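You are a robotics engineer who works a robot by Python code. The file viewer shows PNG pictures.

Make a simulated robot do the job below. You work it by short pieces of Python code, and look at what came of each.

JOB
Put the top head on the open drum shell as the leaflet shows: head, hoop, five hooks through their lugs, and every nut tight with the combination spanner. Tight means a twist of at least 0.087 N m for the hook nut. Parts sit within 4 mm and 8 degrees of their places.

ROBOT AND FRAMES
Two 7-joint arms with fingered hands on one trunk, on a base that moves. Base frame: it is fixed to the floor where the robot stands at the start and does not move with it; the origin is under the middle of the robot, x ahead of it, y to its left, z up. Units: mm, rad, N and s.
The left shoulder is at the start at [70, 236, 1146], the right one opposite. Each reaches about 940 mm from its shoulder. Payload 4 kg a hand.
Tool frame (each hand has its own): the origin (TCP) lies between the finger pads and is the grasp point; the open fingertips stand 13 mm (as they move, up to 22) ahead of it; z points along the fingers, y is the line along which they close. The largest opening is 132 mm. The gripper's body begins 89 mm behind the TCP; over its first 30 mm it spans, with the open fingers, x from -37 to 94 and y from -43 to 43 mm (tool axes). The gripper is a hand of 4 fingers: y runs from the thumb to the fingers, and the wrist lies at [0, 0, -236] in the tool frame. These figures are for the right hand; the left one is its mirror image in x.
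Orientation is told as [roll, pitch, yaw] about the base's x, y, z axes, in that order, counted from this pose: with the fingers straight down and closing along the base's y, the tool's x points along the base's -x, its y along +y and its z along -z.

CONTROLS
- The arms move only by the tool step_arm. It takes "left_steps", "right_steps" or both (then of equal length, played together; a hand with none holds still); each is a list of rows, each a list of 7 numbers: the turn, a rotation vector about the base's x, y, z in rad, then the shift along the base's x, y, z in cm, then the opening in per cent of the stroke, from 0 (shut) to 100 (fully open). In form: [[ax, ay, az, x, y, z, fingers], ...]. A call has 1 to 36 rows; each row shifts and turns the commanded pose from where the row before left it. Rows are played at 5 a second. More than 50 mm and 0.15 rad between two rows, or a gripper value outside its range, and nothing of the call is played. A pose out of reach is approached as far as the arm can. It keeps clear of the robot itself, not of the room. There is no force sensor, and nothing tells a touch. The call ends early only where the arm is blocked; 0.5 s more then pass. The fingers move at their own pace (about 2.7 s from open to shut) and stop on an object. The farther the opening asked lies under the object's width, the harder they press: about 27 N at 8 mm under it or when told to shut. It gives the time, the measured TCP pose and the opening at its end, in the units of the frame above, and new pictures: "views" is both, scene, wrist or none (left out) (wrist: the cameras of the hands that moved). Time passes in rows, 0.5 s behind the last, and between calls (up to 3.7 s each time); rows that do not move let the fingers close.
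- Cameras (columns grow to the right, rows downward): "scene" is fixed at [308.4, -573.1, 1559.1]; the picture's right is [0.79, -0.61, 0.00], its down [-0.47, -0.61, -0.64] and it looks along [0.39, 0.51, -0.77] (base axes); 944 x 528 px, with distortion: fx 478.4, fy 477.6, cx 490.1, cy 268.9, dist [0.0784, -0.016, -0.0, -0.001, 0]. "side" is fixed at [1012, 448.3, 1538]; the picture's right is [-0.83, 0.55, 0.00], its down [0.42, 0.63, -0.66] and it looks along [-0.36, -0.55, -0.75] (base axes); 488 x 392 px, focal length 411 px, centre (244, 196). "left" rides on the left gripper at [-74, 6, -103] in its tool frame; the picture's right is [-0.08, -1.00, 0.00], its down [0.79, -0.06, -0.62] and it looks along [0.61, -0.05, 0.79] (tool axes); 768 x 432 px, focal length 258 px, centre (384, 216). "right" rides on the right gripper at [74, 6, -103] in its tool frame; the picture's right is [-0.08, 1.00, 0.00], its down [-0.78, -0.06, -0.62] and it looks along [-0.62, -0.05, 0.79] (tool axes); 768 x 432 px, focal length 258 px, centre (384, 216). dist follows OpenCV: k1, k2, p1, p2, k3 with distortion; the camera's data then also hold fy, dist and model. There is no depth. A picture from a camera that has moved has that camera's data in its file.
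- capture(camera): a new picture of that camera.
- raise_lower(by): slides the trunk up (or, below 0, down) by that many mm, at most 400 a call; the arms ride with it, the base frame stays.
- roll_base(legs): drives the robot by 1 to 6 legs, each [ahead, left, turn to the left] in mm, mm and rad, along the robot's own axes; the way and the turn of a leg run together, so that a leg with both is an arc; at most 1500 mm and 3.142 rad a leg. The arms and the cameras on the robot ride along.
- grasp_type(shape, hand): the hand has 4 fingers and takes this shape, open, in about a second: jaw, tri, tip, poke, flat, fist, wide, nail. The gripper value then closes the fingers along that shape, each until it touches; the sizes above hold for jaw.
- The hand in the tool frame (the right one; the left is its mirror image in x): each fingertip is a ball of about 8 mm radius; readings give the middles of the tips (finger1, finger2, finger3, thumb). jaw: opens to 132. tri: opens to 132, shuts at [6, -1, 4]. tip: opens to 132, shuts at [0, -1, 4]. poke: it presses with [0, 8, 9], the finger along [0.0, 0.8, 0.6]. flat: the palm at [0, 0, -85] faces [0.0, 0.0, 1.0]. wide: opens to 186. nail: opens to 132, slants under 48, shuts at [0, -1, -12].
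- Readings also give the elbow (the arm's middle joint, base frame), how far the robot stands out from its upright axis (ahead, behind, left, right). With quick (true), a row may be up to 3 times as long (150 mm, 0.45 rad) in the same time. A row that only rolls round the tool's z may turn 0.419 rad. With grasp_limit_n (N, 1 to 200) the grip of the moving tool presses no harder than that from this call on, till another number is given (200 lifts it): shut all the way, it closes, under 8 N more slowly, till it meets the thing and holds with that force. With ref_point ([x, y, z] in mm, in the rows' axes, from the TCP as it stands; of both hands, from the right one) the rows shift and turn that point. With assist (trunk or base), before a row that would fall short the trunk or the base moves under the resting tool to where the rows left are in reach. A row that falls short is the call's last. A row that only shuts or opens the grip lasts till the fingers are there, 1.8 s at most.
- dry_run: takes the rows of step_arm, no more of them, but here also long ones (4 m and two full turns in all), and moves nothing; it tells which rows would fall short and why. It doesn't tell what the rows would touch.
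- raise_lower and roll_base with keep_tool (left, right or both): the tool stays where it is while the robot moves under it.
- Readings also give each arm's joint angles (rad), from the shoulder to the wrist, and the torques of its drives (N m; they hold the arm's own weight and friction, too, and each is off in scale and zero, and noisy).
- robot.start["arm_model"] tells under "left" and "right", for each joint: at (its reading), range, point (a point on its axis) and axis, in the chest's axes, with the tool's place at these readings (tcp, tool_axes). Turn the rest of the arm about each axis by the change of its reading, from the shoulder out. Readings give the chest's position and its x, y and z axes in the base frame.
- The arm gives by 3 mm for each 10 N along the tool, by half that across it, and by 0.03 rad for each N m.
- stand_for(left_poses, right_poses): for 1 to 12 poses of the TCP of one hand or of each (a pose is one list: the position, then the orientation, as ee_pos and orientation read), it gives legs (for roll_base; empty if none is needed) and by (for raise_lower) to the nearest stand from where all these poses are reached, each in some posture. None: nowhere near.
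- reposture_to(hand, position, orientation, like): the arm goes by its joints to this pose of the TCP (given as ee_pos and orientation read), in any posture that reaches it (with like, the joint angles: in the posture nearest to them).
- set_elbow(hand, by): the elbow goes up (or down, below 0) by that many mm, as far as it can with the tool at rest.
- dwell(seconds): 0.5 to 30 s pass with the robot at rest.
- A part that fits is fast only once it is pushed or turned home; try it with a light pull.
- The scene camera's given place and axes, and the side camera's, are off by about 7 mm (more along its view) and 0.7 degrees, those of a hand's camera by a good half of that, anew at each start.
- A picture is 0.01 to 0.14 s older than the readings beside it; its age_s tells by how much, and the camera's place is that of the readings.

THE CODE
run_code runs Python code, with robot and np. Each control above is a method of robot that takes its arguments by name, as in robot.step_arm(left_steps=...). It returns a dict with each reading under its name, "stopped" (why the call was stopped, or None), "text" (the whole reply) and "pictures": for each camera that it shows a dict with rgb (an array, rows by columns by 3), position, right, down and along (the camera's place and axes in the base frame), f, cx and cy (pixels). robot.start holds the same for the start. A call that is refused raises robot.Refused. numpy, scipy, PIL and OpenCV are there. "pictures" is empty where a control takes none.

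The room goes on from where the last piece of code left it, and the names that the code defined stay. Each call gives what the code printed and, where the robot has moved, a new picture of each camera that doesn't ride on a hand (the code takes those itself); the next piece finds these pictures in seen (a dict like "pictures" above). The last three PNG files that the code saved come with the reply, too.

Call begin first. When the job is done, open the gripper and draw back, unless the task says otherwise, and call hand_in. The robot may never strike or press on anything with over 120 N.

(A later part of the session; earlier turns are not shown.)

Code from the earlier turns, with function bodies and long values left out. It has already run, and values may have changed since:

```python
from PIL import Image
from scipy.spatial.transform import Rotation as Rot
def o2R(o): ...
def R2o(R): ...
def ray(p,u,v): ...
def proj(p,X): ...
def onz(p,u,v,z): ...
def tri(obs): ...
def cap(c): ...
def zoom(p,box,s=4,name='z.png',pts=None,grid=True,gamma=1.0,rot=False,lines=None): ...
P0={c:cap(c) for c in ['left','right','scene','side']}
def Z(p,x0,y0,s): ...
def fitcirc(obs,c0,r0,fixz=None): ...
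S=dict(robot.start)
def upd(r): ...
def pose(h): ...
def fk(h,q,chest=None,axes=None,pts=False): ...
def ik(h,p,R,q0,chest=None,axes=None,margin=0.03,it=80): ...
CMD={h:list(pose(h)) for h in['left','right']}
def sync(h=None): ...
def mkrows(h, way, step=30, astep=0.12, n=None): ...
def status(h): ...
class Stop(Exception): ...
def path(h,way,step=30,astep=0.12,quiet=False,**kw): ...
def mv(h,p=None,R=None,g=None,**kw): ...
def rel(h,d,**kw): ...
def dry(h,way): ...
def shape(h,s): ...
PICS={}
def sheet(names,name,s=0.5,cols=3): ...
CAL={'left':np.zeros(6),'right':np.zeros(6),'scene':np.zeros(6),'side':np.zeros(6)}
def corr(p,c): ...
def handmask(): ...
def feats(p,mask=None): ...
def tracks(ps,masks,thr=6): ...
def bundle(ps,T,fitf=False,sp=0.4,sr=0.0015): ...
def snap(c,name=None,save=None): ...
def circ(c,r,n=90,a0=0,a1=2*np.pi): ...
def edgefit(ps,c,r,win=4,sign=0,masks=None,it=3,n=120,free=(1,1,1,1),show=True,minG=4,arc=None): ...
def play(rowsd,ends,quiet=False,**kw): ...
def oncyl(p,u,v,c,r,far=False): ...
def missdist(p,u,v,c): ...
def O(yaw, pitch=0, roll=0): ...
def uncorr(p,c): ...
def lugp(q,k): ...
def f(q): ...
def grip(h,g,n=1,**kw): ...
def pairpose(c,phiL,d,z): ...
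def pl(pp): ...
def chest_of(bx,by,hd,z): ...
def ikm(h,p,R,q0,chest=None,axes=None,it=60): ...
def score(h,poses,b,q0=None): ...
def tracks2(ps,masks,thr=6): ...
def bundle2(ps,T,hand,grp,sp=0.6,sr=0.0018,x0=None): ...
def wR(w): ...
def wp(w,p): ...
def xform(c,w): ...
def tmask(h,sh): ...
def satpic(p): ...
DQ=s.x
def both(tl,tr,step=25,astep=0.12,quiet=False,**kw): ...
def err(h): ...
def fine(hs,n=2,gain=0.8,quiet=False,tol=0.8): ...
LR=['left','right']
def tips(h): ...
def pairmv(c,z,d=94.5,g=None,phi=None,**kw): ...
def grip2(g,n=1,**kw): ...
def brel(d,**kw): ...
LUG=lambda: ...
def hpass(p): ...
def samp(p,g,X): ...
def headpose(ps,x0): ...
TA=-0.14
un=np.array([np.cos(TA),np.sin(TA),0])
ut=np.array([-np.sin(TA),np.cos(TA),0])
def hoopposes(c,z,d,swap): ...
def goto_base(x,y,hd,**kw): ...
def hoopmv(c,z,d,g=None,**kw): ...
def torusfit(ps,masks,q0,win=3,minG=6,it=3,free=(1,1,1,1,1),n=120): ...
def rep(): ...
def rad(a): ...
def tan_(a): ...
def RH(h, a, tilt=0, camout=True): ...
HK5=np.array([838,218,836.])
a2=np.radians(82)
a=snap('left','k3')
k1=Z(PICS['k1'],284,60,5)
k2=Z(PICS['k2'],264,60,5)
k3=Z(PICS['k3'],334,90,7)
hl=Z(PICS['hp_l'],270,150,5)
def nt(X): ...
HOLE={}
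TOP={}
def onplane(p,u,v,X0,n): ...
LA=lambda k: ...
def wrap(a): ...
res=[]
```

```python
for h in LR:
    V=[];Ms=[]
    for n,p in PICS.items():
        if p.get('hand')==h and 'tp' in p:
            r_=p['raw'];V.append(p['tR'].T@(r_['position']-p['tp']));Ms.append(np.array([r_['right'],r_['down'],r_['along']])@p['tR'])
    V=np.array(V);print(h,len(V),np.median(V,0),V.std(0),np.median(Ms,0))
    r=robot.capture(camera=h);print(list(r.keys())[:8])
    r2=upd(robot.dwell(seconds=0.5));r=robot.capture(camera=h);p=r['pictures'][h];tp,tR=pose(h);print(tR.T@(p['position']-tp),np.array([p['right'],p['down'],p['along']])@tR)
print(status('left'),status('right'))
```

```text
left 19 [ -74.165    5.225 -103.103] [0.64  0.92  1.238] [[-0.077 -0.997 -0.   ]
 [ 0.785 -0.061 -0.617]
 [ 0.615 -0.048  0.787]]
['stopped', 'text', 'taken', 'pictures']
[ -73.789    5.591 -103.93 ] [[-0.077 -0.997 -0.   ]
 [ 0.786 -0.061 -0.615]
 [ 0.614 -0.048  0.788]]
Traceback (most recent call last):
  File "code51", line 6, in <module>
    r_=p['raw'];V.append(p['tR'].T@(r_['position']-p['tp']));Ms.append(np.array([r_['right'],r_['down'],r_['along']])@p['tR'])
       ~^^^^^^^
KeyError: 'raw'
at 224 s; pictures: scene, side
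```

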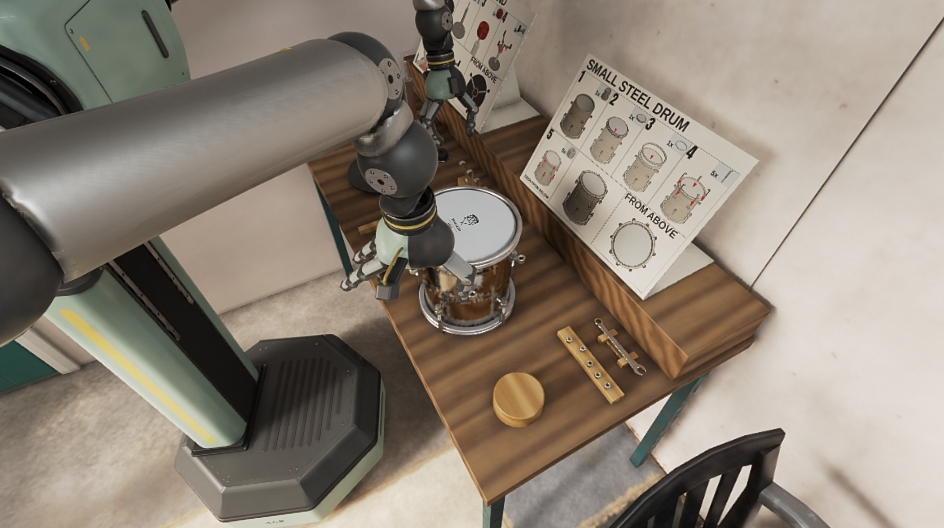

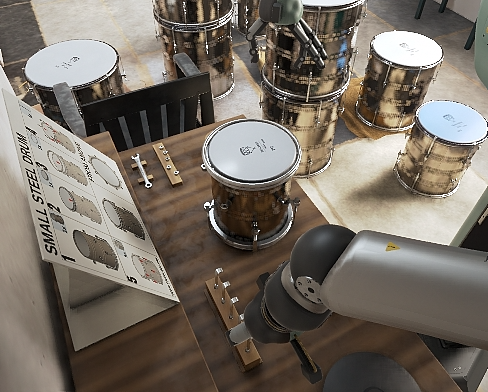

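```python
MT={}
for h in LR:
    V=[];Ms=[]
    for n,p in PICS.items():
        if p.get('hand')==h and 'tp' in p and 'raw' in p:
            r_=p['raw'];V.append(p['tR'].T@(r_['position']-p['tp']));Ms.append(np.array([r_['right'],r_['down'],r_['along']])@p['tR'])
    V=np.array(V);print(h,len(V),np.median(V,0),V.mean(0),V.std(0),np.median(Ms,0));MT[h]=np.median(Ms,0)
def mount(h):
    M=MT[h];U,_,Vt=np.linalg.svd(M);M=U@Vt
    return dict(position=np.array([74.0*(1 if h=='right' else -1),5.8,-103.1]),right=M[0],down=M[1],along=M[2],f=257.6,cx=383.5,cy=215.5)
def toolcam(h):return corr(mount(h),CAL[h])
def placecam(c,tp,tR):
    q=dict(c);q['position']=tp+tR@c['position']
    for k in('right','down','along'):q[k]=tR@c[k]
    return q
def snap(c,name=None,save=None):
    r=robot.capture(camera=c);raw=r['pictures'][c]
    if c in LR:
        m=mount(c);Mw=np.array([raw['right'],raw['down'],raw['along']]).T;R2=Mw@np.array([m['right'],m['down'],m['along']]);U,_,Vt=np.linalg.svd(R2);R2=U@Vt;p2=raw['position']-R2@m['position']
        p1,R1=pose(c)
        if np.linalg.norm(p1-p2)<4: tp=(p1+p2)/2;tR=Rot.from_matrix([R1,R2]).mean().as_matrix()
        else: tp,tR=p2,R2
        p=placecam(toolcam(c),tp,tR);p.update(rgb=raw['rgb'],tp=tp,tR=tR,hand=c,tips=np.array(S[c+'_fingertips']))
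    else:
        p=corr(raw,CAL[c]);p['cx']-=.5;p['cy']-=.5
    p['raw']=raw
    if name:PICS[name]=p
    if save:Image.fromarray(p['rgb']).save(save)
    return p
def intool(p):
    q=toolcam(p['hand']);q['rgb']=p['rgb'];return q
mv('left',[760,230,1020],O(1.0),quiet=True)
mv('right',[470,-270,1080],O(0.2),quiet=True)
upd(robot.raise_lower(by=70));sync()
goto_base(215,10,-0.05,turnfirst=True)
```

```text
left 19 [ -74.165    5.225 -103.103] [ -74.098    5.242 -102.979] [0.64  0.92  1.238] [[-0.077 -0.997 -0.   ]
 [ 0.785 -0.061 -0.617]
 [ 0.615 -0.048  0.787]]
right 27 [  73.93     6.067 -103.907] [  73.948    6.027 -103.857] [0.904 0.951 0.729] [[-0.078  0.997 -0.   ]
 [-0.785 -0.061 -0.616]
 [-0.615 -0.047  0.787]]
base None [216.0, 12.0, -0.043] [[711.9, 248.5, 1090.7], [692.7, -326.7, 1150.1]]
at 232 s; pictures: scene, side
```

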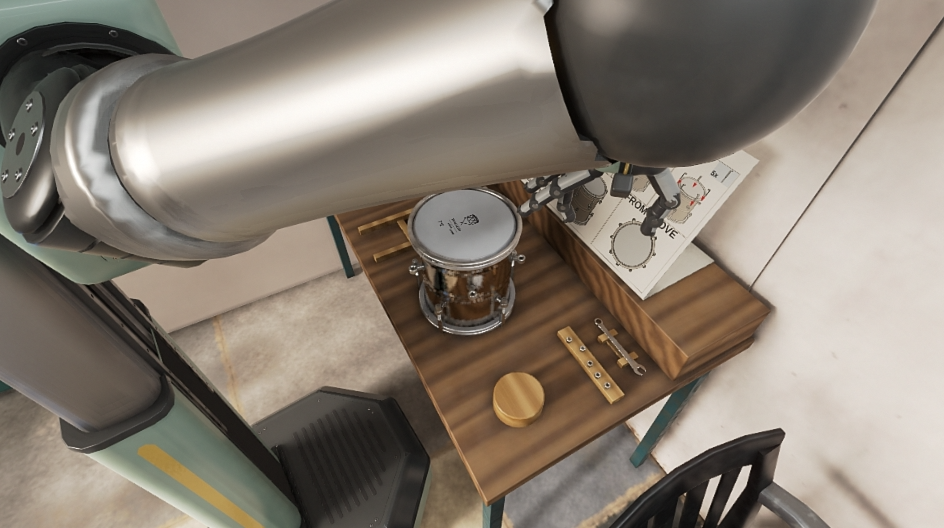

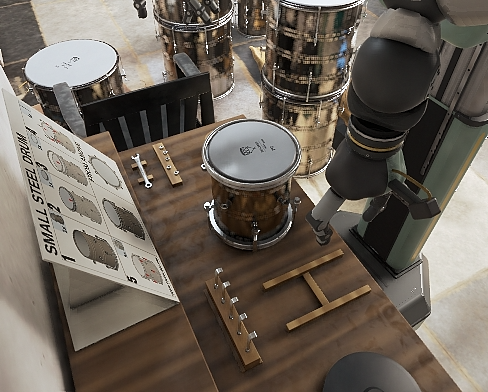

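```python
def tn(n,t,z):return n*un+t*ut+np.array([0,0,z])
RK=O(TA)
def hookgrip(i):
    c=nt(TOP[i]) if i>1 else np.array([805.4,191.5,839.3])
    return tn(c[0]+7.8,c[1],835.3)
BALL=np.array([0,-0.9,4.2])   # middle between the two tips in the tool frame
def tcp_for(X,R,off=BALL):return X-R@off
path('left',[(hookgrip(5)+[0,0,120],RK,17),(tcp_for(hookgrip(5),RK)+[0,0,25],None)],astep=0.145);grip('left',17,3);fine('left')
print(S['left_fingertips'])
a=snap('left','k4',save='b.png')
T_=np.array(S['left_fingertips'])
zoom(a,(284,90,484,260),5,'a.png',gamma=0.8,pts=[*(a['tp']+T_[[1,3]]@a['tR'].T),hookgrip(5),hookgrip(5)+4.5*ut,hookgrip(5)-4.5*ut,TOP[5],TOP[4],HOLE[5],HOLE[4]])
```

```text
left p=[853.1 220.  861.9] o=[ 0.001  0.007 -0.133] w=21.1 err=[ 1.6 -1.  -2.6] aerr=[0.002 0.007 0.007] q=[ 1.57  0.39 -2.22  1.13 -0.97  0.26 -2.41]
left p=[850.1 221.7 865.5] o=[ 0.004 -0.005 -0.141] w=21.1 err=[-1.4  0.7  1. ] aerr=[ 0.003 -0.006 -0.001] q=[ 1.58  0.41 -2.22  1.17 -0.96  0.23 -2.4 ]
[[-23.3, 103.4, -12.0], [0.2, 19.1, 5.4], [23.0, 103.4, -11.2], [0.6, -21.2, 4.1]]
at 237 s; pictures: scene, side, b.png, a.png
```

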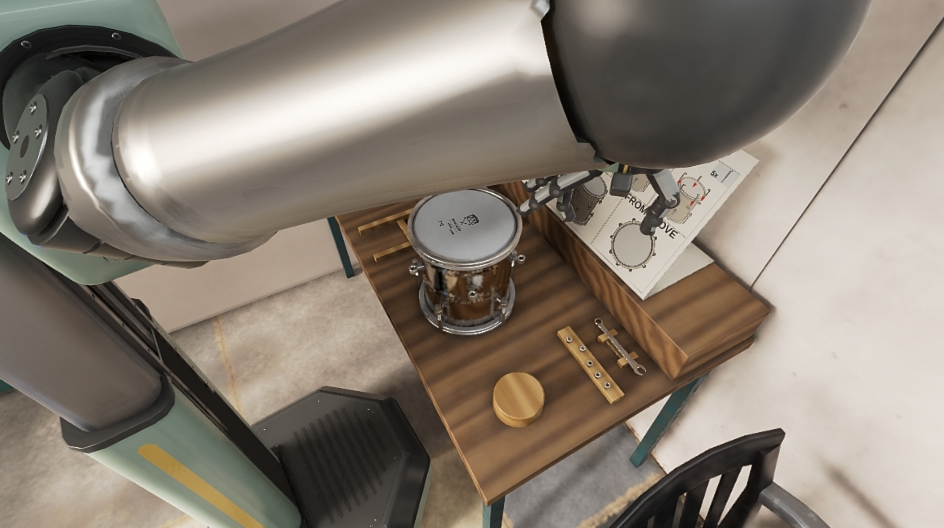

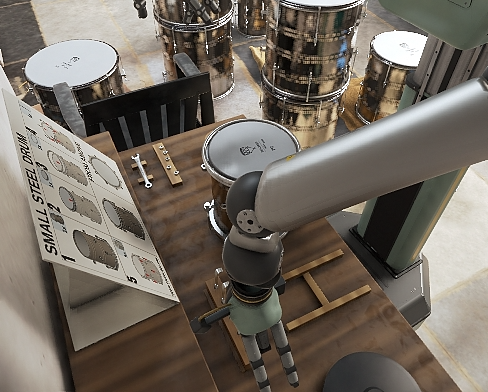

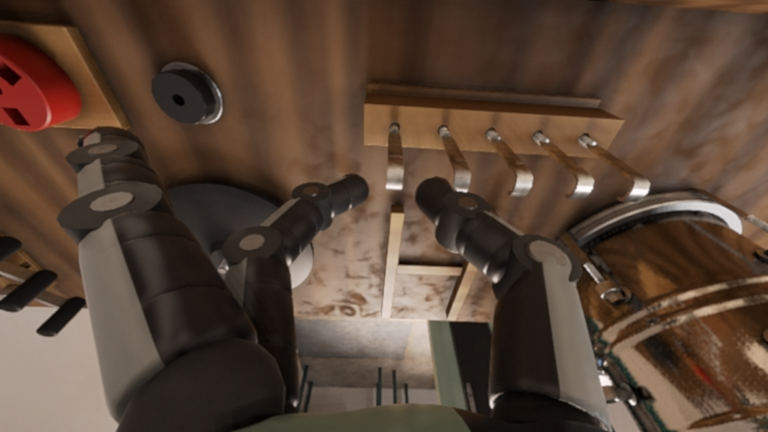

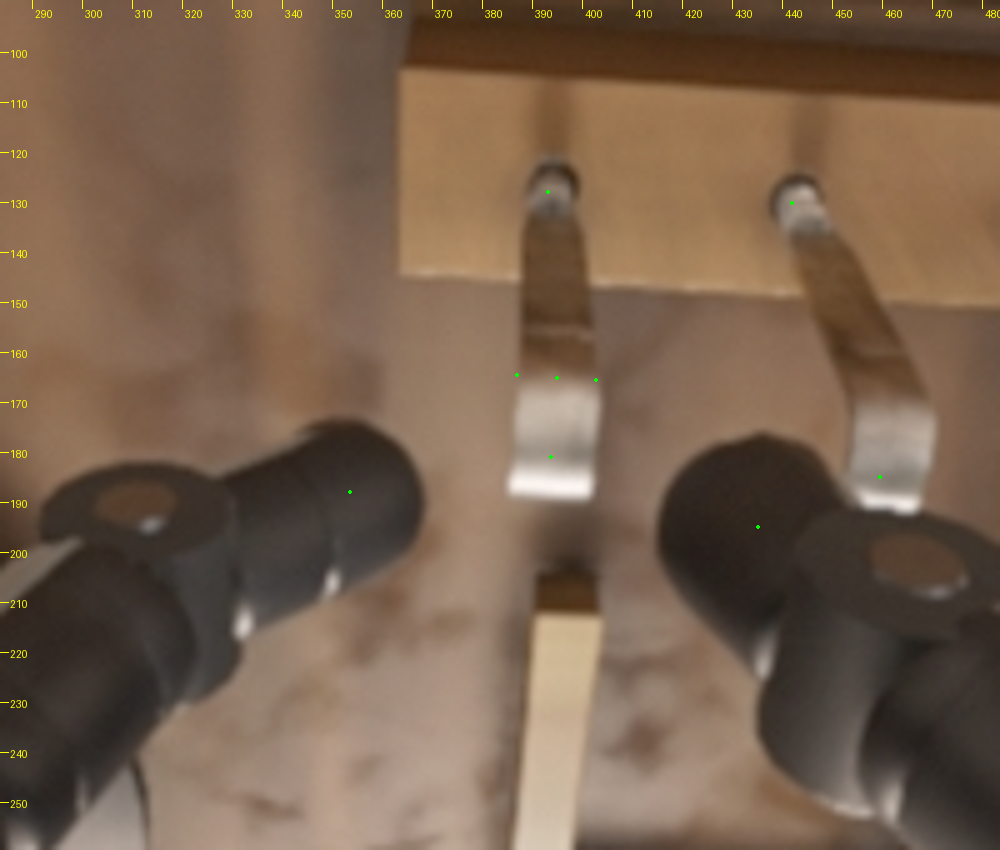

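```python
BALL=np.array([0,0.0,4.4])
def resync(p,w=1.0):
    h=p['hand'];CMD[h][0]=CMD[h][0]+w*(p['tp']-CMD[h][0]);CMD[h][1]=Rot.from_rotvec(w*Rot.from_matrix(p['tR']@CMD[h][1].T).as_rotvec()).as_matrix()@CMD[h][1]
resync(a)
mv('left',tcp_for(hookgrip(5),RK)+[0,0,22],RK,13,quiet=True)
mv('left',tcp_for(hookgrip(5),RK),RK,step=8)
a=snap('left');im1=zoom(a,(324,120,464,240),5,None,gamma=0.8,pts=[hookgrip(5),TOP[5],TOP[4],a['tp']+a['tR']@BALL])
grip('left',0,3,grasp_limit_n=10);print(S['left_grip_width'],S['left_fingertips'])
a=snap('left');im2=zoom(a,(324,120,464,240),5,None,gamma=0.8,pts=[hookgrip(5),TOP[5],TOP[4],a['tp']+a['tR']@BALL])
def hcat(ims,name):
    o=Image.new('RGB',(sum(i.width for i in ims),max(i.height for i in ims)));x_=0
    for i in ims:o.paste(i,(x_,0));x_+=i.width
    o.save(name)
hcat([im1,im2],'a.png')
```

```text
left p=[850.1 222.5 839.9] o=[-0.001  0.007 -0.142] w=16.4 err=[-1.4  1.5  0.4] aerr=[-0.     0.007 -0.002] q=[ 1.53  0.38 -2.23  1.1  -0.94  0.25 -2.42]
5.5 [[-22.9, 85.2, 0.4], [0.8, 9.1, 5.7], [22.5, 89.2, -1.4], [-0.3, -12.1, 3.3]]
at 241 s; pictures: scene, side, a.png
```

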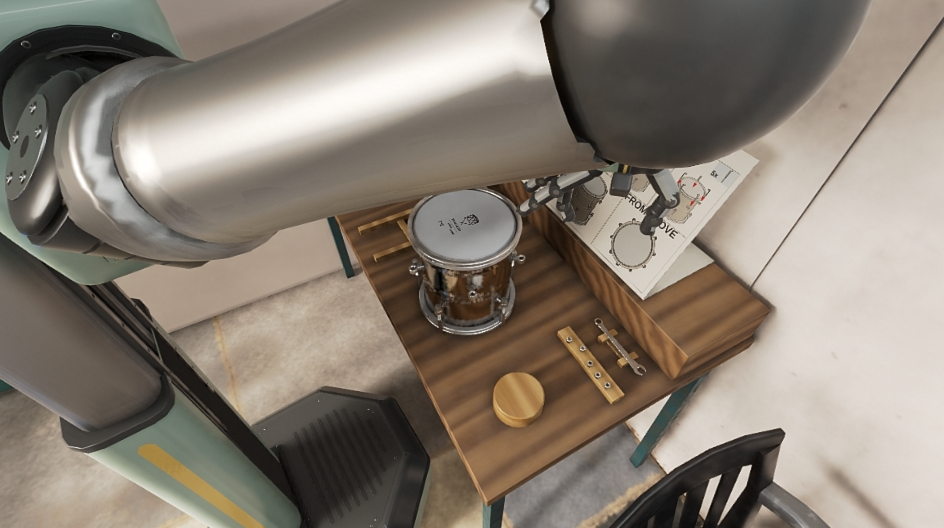

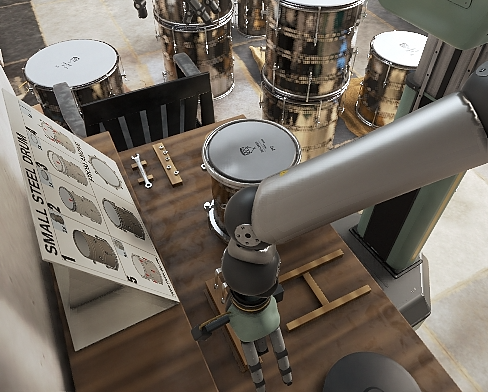

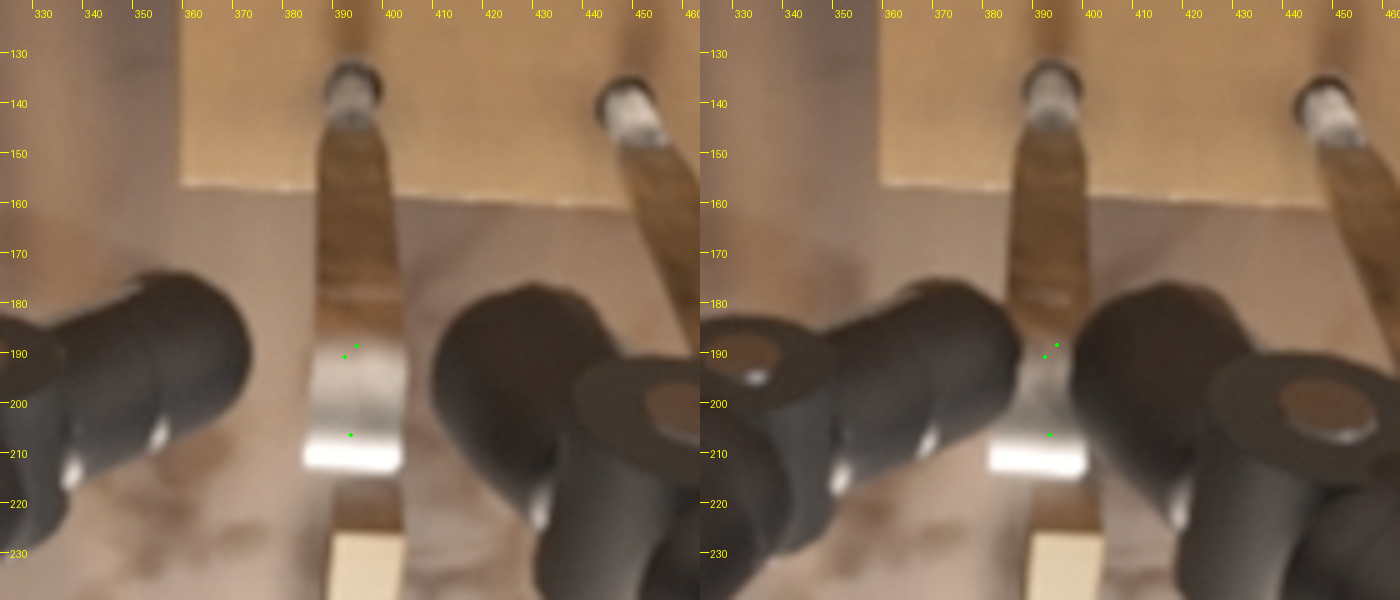

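```python
rel('left',[0,0,20],step=5,quiet=True);rel('left',[0,0,30],step=8,quiet=True)
a=snap('left');im1=zoom(a,(324,90,464,240),5,None,gamma=0.8)
rel('left',[0,0,190],step=25);robot.dwell(seconds=0.5)
a=snap('left');im2=zoom(a,(324,90,464,240),5,None,gamma=0.8)
hcat([im1,im2],'a.png');print(S['left_fingertips'])
```

```text
left p=[ 853.2  222.4 1079.2] o=[-0.001  0.007 -0.142] w=5.4 err=[ 1.7  1.4 -0.3] aerr=[-0.     0.007 -0.002] q=[ 1.96  0.48 -2.13  1.34 -1.29  0.42 -2.42]
[[-22.8, 77.7, 4.3], [0.0, 9.6, 5.7], [22.1, 83.4, 1.6], [-0.1, -11.7, 3.0]]
at 246 s; pictures: scene, side, a.png
```

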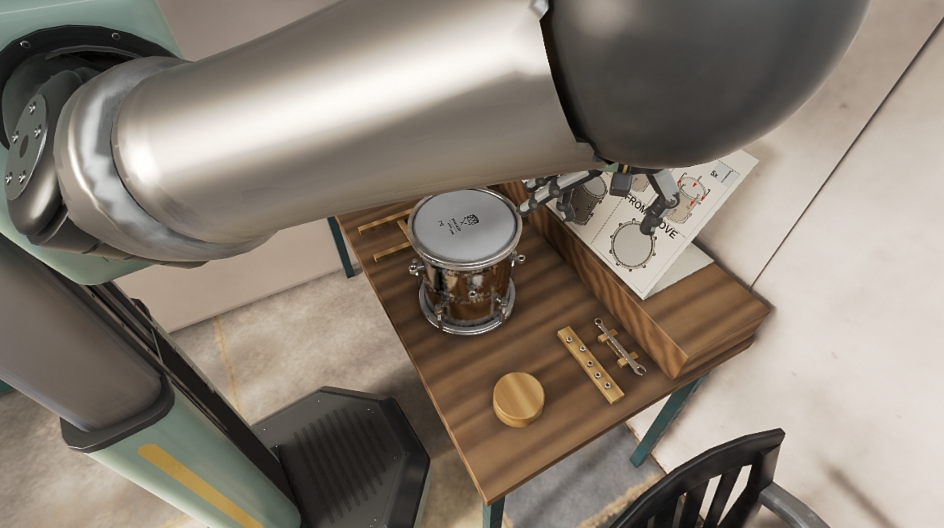

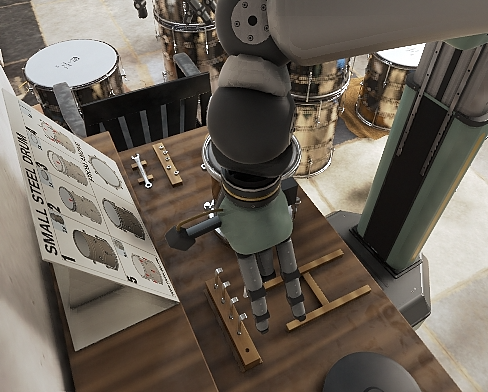

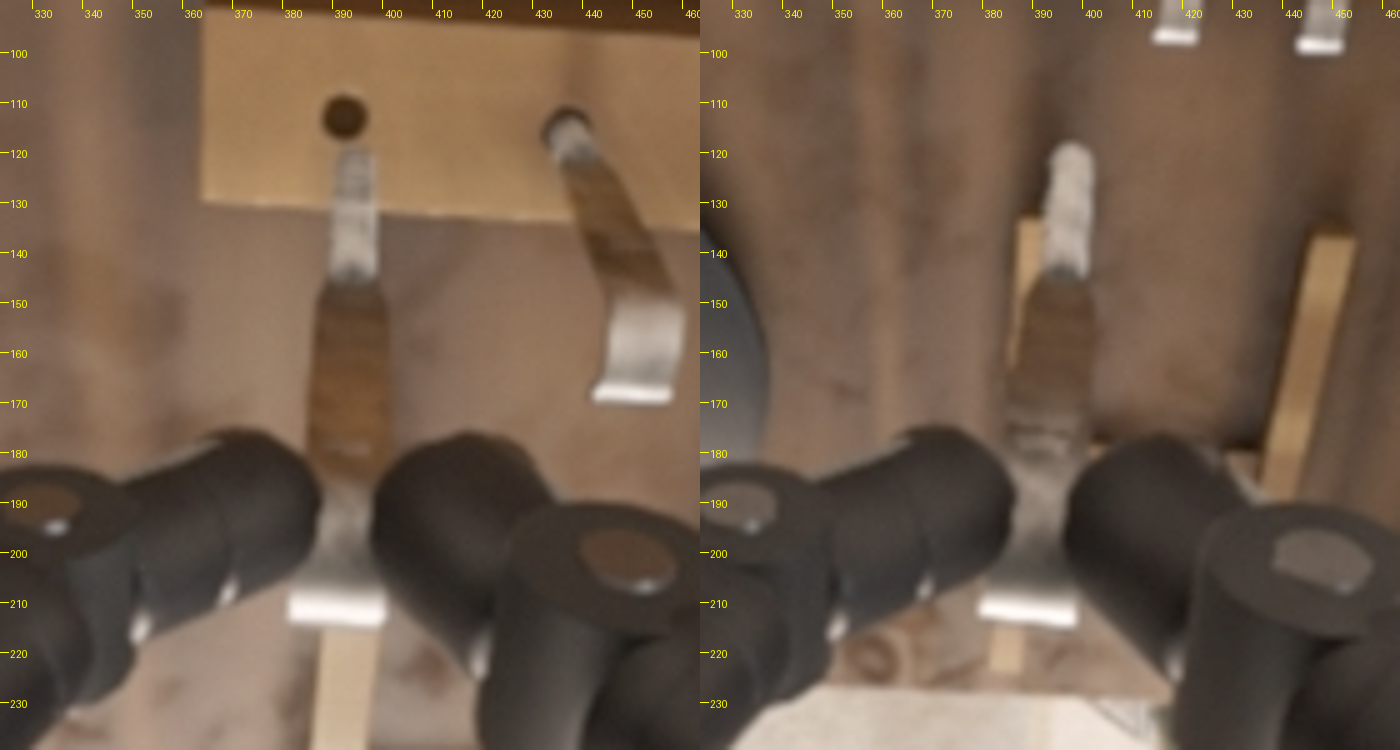

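```python
DQ[:2]=[655.7,-62.6];DQ[2]=889.3
def lyaw(k):return wrap(LA(k)-1.5)+1.5
k=3;RL=O(lyaw(k));L_=lugp(DQ,k)
top=lambda k,dr,z:np.r_[(lugp(DQ,k)+dr*rad(LA(k)))[:2],z]
mv('left',top(k,14,1080),RL,quiet=True)
mv('left',top(k,14,1000),RL,step=15);robot.dwell(seconds=0.5)
a=snap('left');zoom(a,(324,80,464,240),6,'a.png',gamma=0.8,pts=[L_,*circ(L_,8,12),a['tp']+a['tR']@[0,0,96]]);print(S['left_fingertips'])
```

```text
left p=[ 765.4  -13.  1002.5] o=[-0.001  0.007  0.429] w=4.4 err=[ 0.1 -1.   2.5] aerr=[-0.004  0.006 -0.004] q=[ 1.83  0.08 -2.05  1.46 -1.13  0.31 -1.28]
[[-22.9, 84.4, 0.6], [0.1, 9.9, 5.1], [23.1, 89.3, -2.2], [-0.7, -12.2, 4.6]]
at 250 s; pictures: scene, side, a.png
```

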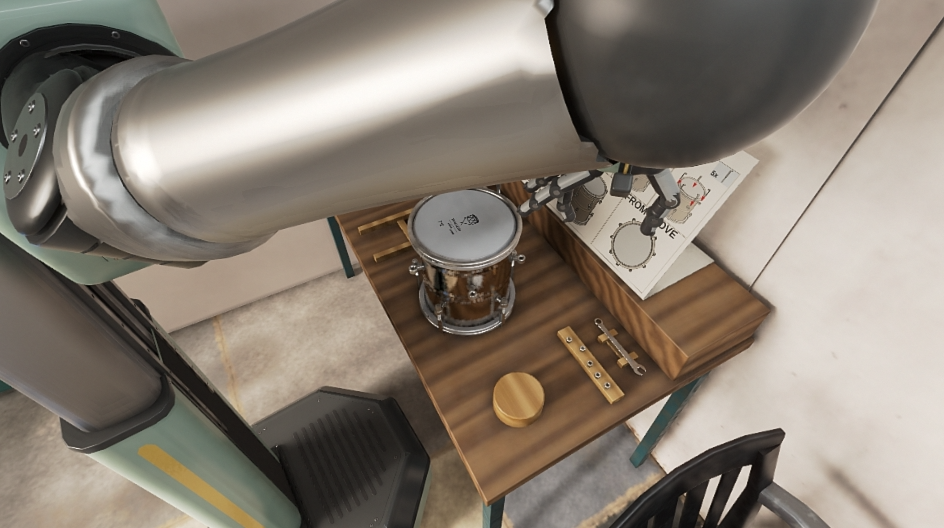

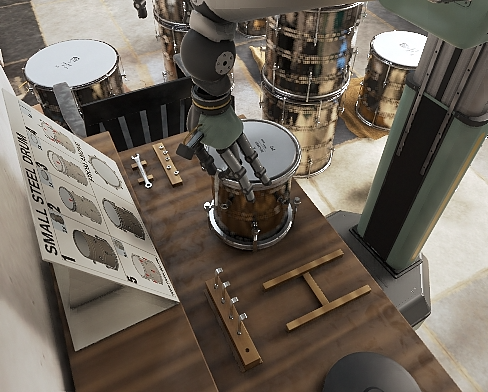

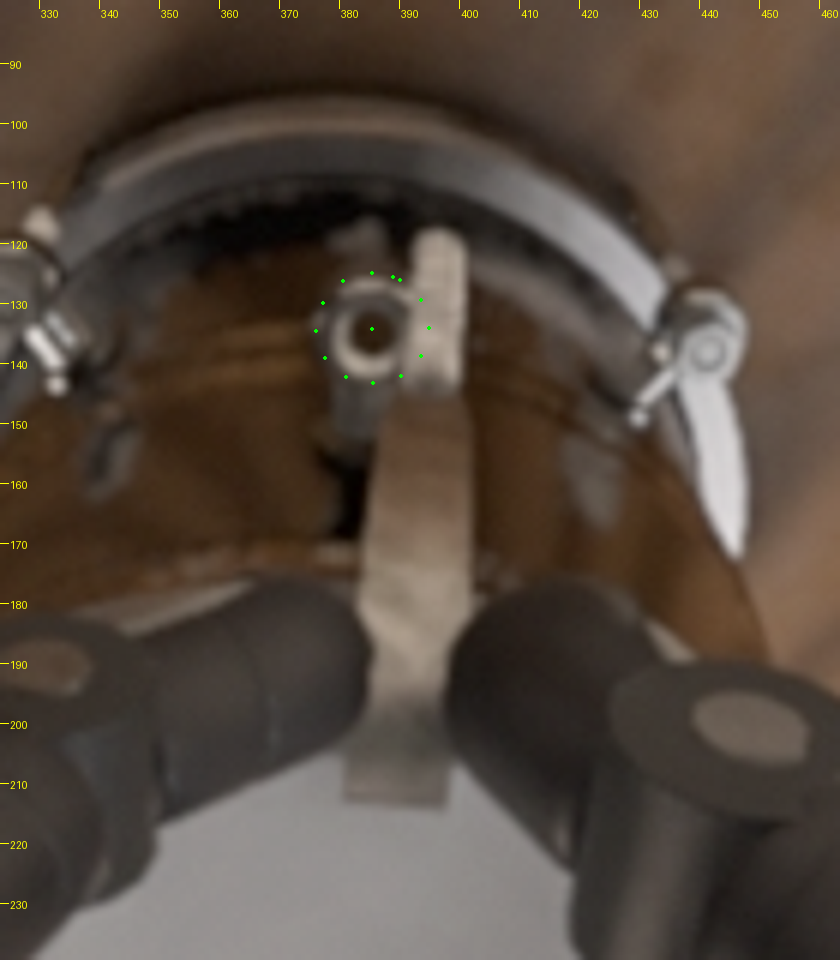

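```python
HL=96.0
def hookpose(p,tipuv,lipL,lipR):
    c=intool(p);Tt=onz(c,*tipuv,HL);l=onz(c,*lipL,0.8);r=onz(c,*lipR,0.8)
    ey=(l-r)/np.linalg.norm(l-r);ex=np.cross(ey,[0,0,1]);lipc=(l+r)/2
    Gs=lipc-13.2*ex
    ez=Tt-Gs;ez/=np.linalg.norm(ez);ey=ey-ez*(ey@ez);ey/=np.linalg.norm(ey);ex=np.cross(ey,ez)
    Rh=np.c_[ex,ey,ez];print('tip',Tt,'top',Gs,'width',np.linalg.norm(l-r),'rot deg',np.degrees(Rot.from_matrix(Rh).as_rotvec()))
    return Tt,Rh
A=Z(a,324,80,6)
Tt,Rh=hookpose(a,A(440,252)[1:],A(343,800)[1:],A(447,807)[1:])
Lm=onz(*A(372,332),DQ[2]);print('lug',Lm,Lm-L_)
resync(a)
Rg=RL@Rh.T
Lt=(Lm+L_)/2
mv('left',Lt+[0,0,5]+6*rad(LA(k))-Rg@Tt,Rg,step=8,quiet=True)
mv('left',Lt+[0,0,4]-Rg@Tt,Rg,step=8);robot.dwell(seconds=0.5)
a=snap('left');zoom(a,(354,90,434,230),7,'a.png',gamma=0.8,pts=[*circ(Lt,8,12),a['tp']+a['tR']@Tt])
```

```text
tip [-3.613 -5.725 96.   ] top [-1.964  0.455  0.8  ] width 8.80794419356938 rot deg [ 3.707 -1.018  0.831]
lug [752.262 -17.963 889.3  ] [-0.362 -0.132  0.   ]
left p=[749.3 -20.6 989.6] o=[0.068 0.012 0.449] w=4.4 err=[-1.6 -1.4  0.1] aerr=[ 0.005 -0.003  0.001] q=[ 1.8   0.01 -2.07  1.41 -1.18  0.34 -1.25]
at 252 s; pictures: scene, side, a.png
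```

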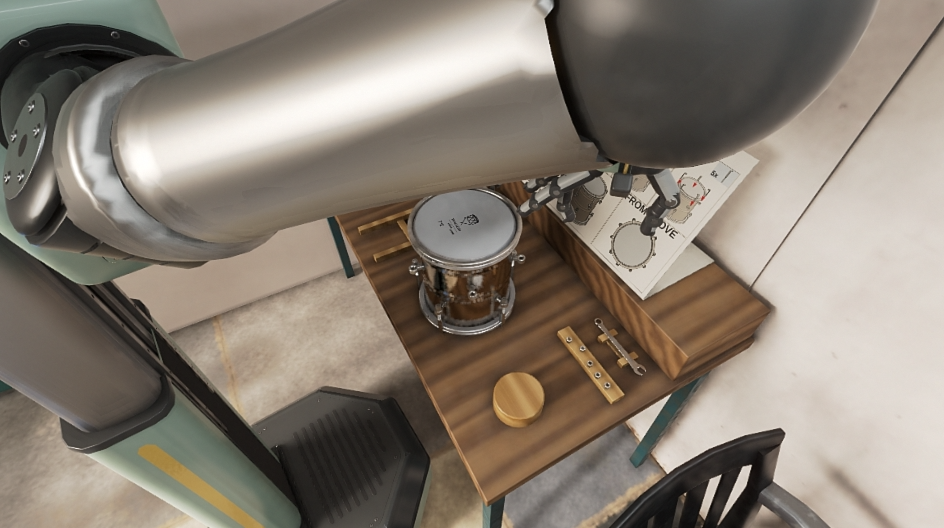

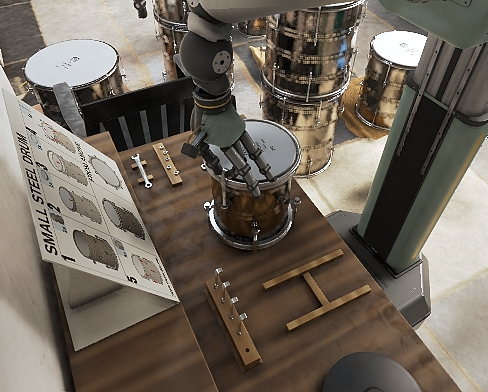

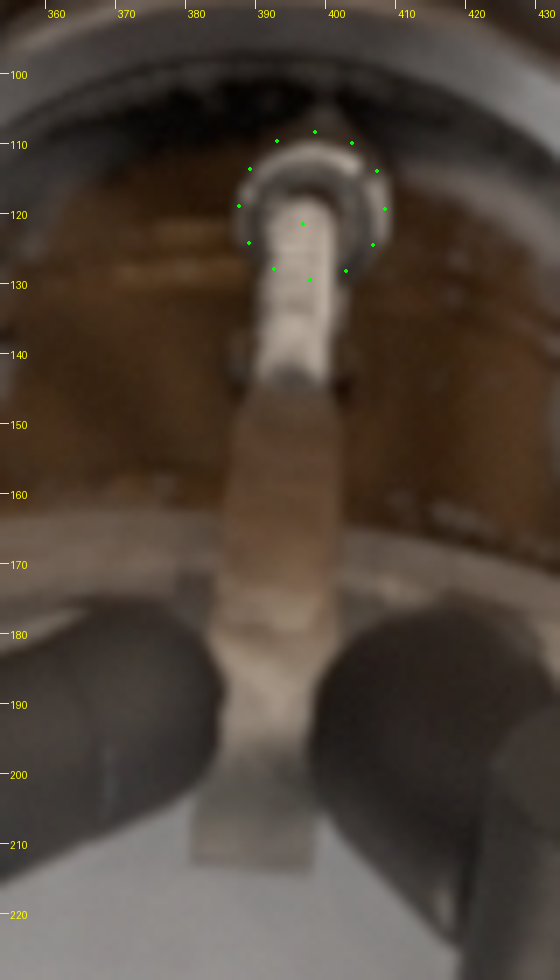

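```python
def lugpts(L,n=16):return np.r_[circ(L,8.2,n),circ(L-[0,0,10],8.2,n),[L]]
def crop_at(p,X,half=20,s=8,pts=None,gamma=0.8):
    u,v=proj(p,X)[0];return zoom(p,(u-half,v-half,u+half,v+half),s,None,pts=pts,gamma=gamma,grid=False)
def gridimg(ims,name,cols=4):
    w=max(i.width for i in ims);h=max(i.height for i in ims);o=Image.new('RGB',(w*cols,h*((len(ims)+cols-1)//cols)))
    for j,i in enumerate(ims):o.paste(i,(w*(j%cols),h*(j//cols)))
    o.save(name)
ims=[]
for n,kk in[('r6',0),('r6',1),('r7',0),('r5',1),('l4',3),('l4',0),('hg_r4',2),('ho_r',0),('hg_l4',4),('r10',2),('ho_s',1),('hd_r',3)]:
    L=lugp(DQ,kk);ims.append(crop_at(PICS[n],L-[0,0,5],pts=lugpts(L)))
gridimg(ims,'a.png')
```

```text
at 252 s; pictures: a.png
```

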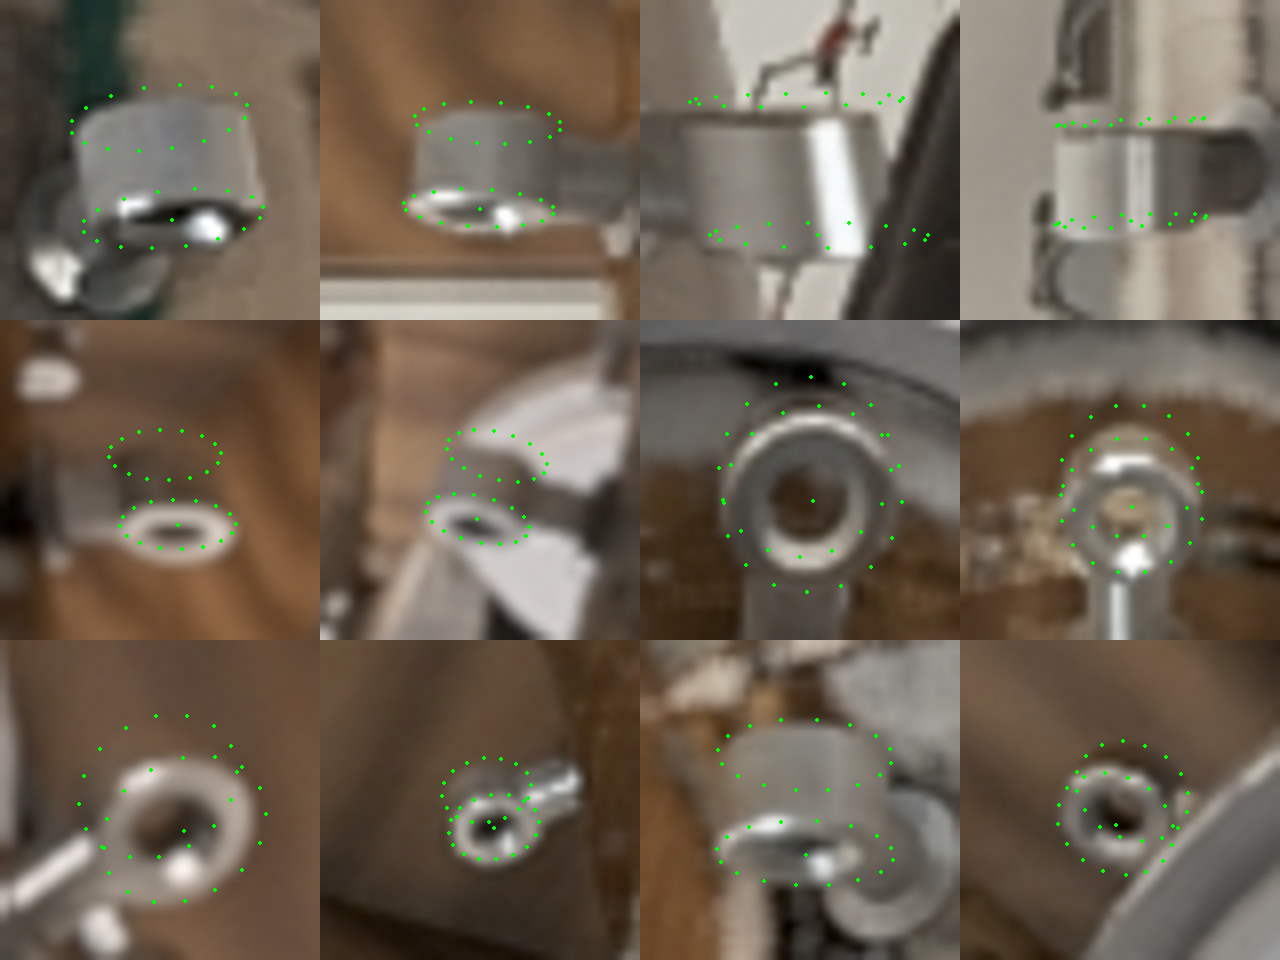

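```python
DQ[2]=890.1;DQ[3]=106.2
A=Z(a,354,90,7)
Lm=onz(*A(316,225),DQ[2]);tipw=a['tp']+a['tR']@Tt;d=Lm-tipw;print(Lm,lugp(DQ,k),tipw,d)
rel('left',[d[0],d[1],-1.5],quiet=True);a=snap('left');im1=zoom(a,(364,95,424,225),7,None,gamma=0.8);print(a['tp']+a['tR']@Tt)
rel('left',[0,0,-7],step=2);a=snap('left');im2=zoom(a,(364,95,424,225),7,None,gamma=0.8);print(a['tp']+a['tR']@Tt)
hcat([im1,im2],'a.png')
```

```text
[751.288 -19.142 890.1  ] [752.112 -18.068 890.1  ] [751.431 -17.492 892.659] [-0.143 -1.65  -2.559]
[751.962 -18.811 891.124]
left p=[748.7 -19.2 980.4] o=[0.068 0.015 0.451] w=4.4 err=[-2.1  1.6 -0.6] aerr=[ 0.004 -0.001  0.003] q=[ 1.79  0.   -2.07  1.4  -1.17  0.32 -1.25]
[750.749 -17.931 883.527]
at 254 s; pictures: scene, side, a.png
```

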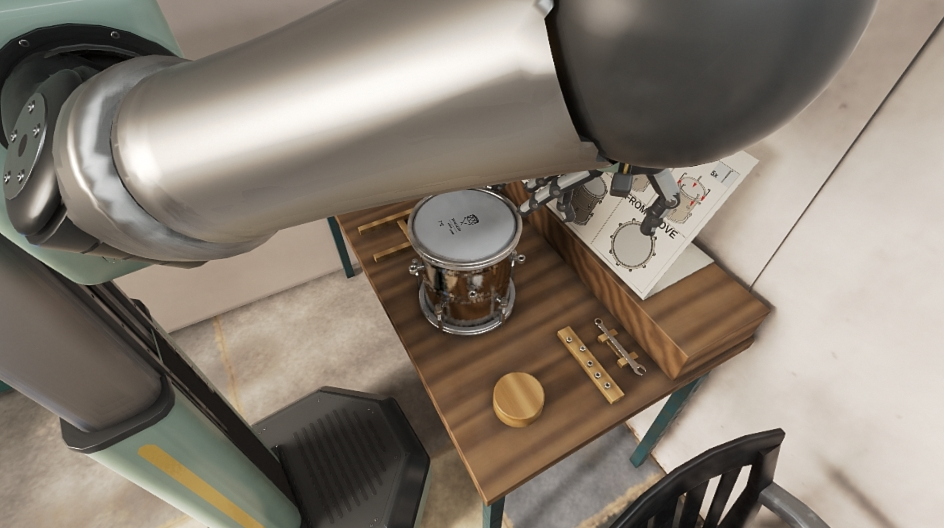

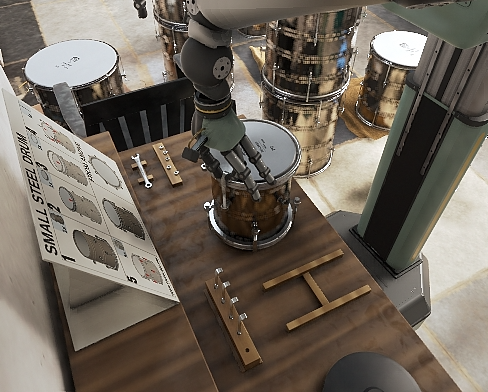

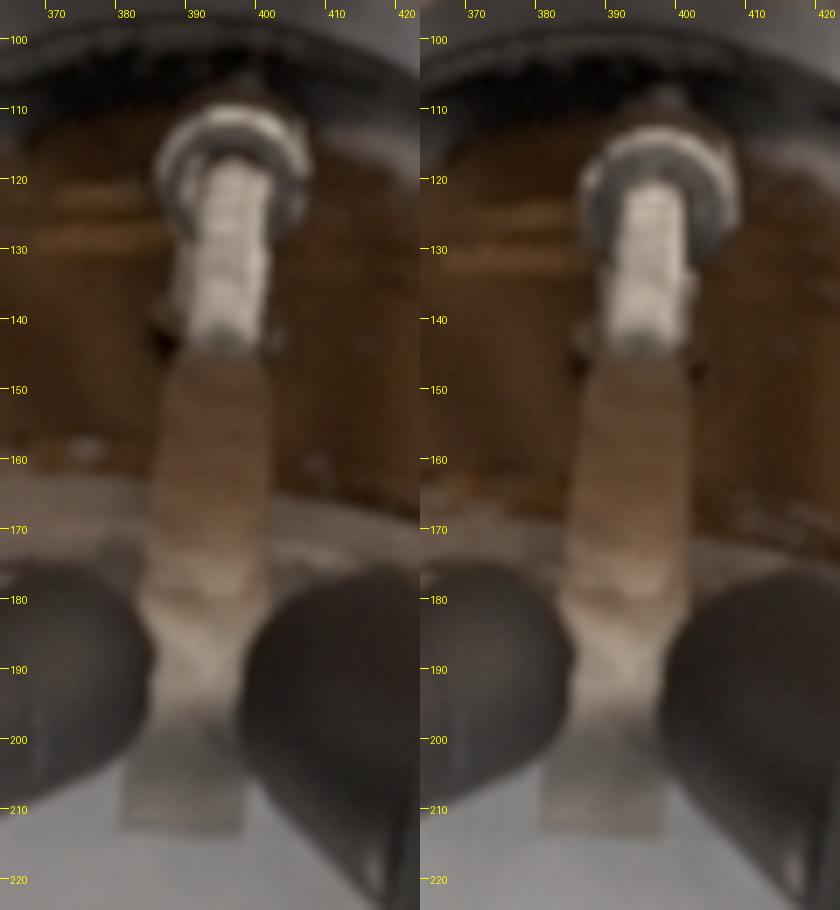

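```python
rel('left',[0,0,-7],step=2);a=snap('left');im1=zoom(a,(354,95,434,235),6,None,gamma=0.8)
grip('left',14,3);a=snap('left');im2=zoom(a,(354,95,434,235),6,None,gamma=0.8)
rel('left',[0,0,30],step=10,quiet=True);a=snap('left');im3=zoom(a,(354,75,434,215),6,None,gamma=0.8)
hcat([im1,im2,im3],'a.png')
```

```text
left p=[751.2 -23.2 976.3] o=[0.062 0.012 0.451] w=4.9 err=[ 0.4 -2.4  2.3] aerr=[-0.    -0.006  0.003] q=[ 1.78  0.   -2.08  1.39 -1.16  0.32 -1.26]
at 258 s; pictures: scene, side, a.png
```

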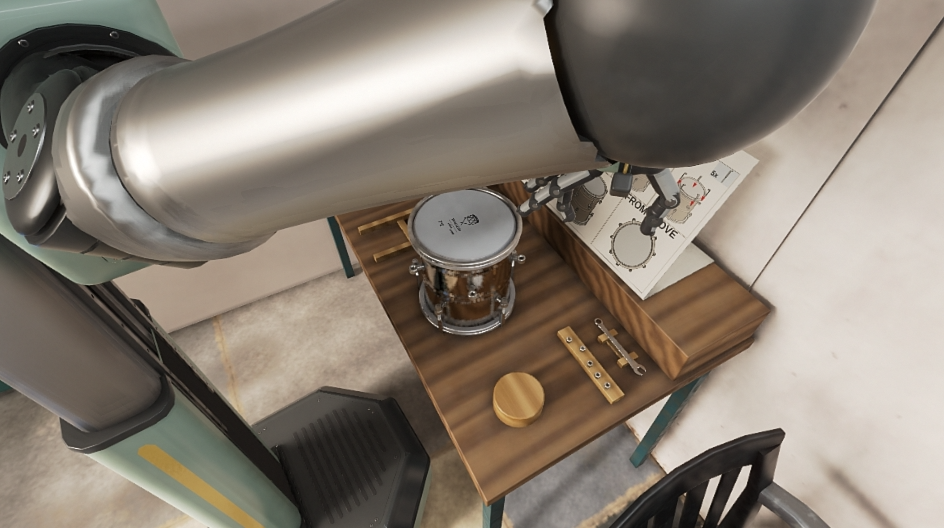

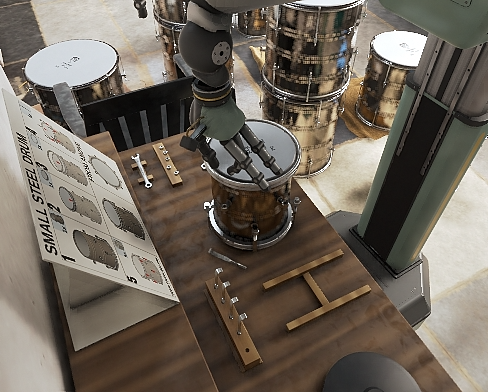

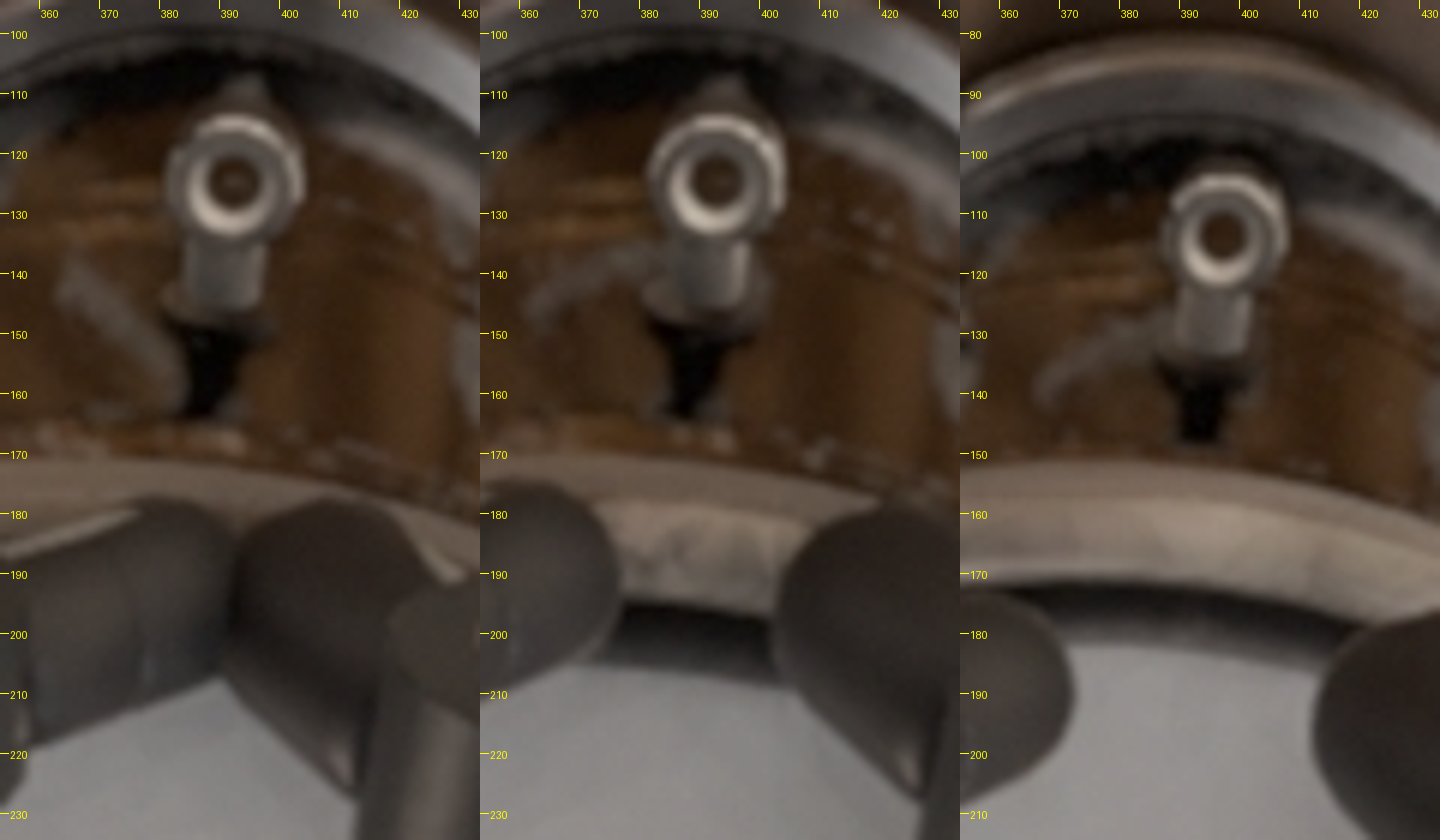

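```python
sd=snap('side');print(onz(sd,210,250,743),onz(sd,246,268,743))
grip('left',80,1)
path('left',[([780,60,1030],O(0.9)),([770,110,920],O(1.0,0,0))]);robot.dwell(seconds=0.5)
a=snap('left','f1','b.png')
mv('left',[740,130,900],RH('left',np.radians(130),0.1));robot.dwell(seconds=0.5)
a=snap('left','f2','c.png')
```

```text
[784.599 -35.142 743.   ] [741.936  50.329 743.   ]
left p=[768.2 111.7 920.4] o=[ 0.003 -0.003  1.001] w=104.6 err=[-1.8  1.7  0.4] aerr=[0.004 0.001 0.001] q=[ 1.66  0.37 -2.09  1.56 -1.09  0.09 -0.91]
left p=[737.8 131.3 898.5] o=[0.002 0.097 2.27 ] w=104.6 err=[-2.2  1.3 -1.5] aerr=[0.001 0.003 0.001] q=[ 1.51  0.58 -1.91  1.74 -1.12 -0.14  0.31]
at 266 s; pictures: scene, side, b.png, c.png
```

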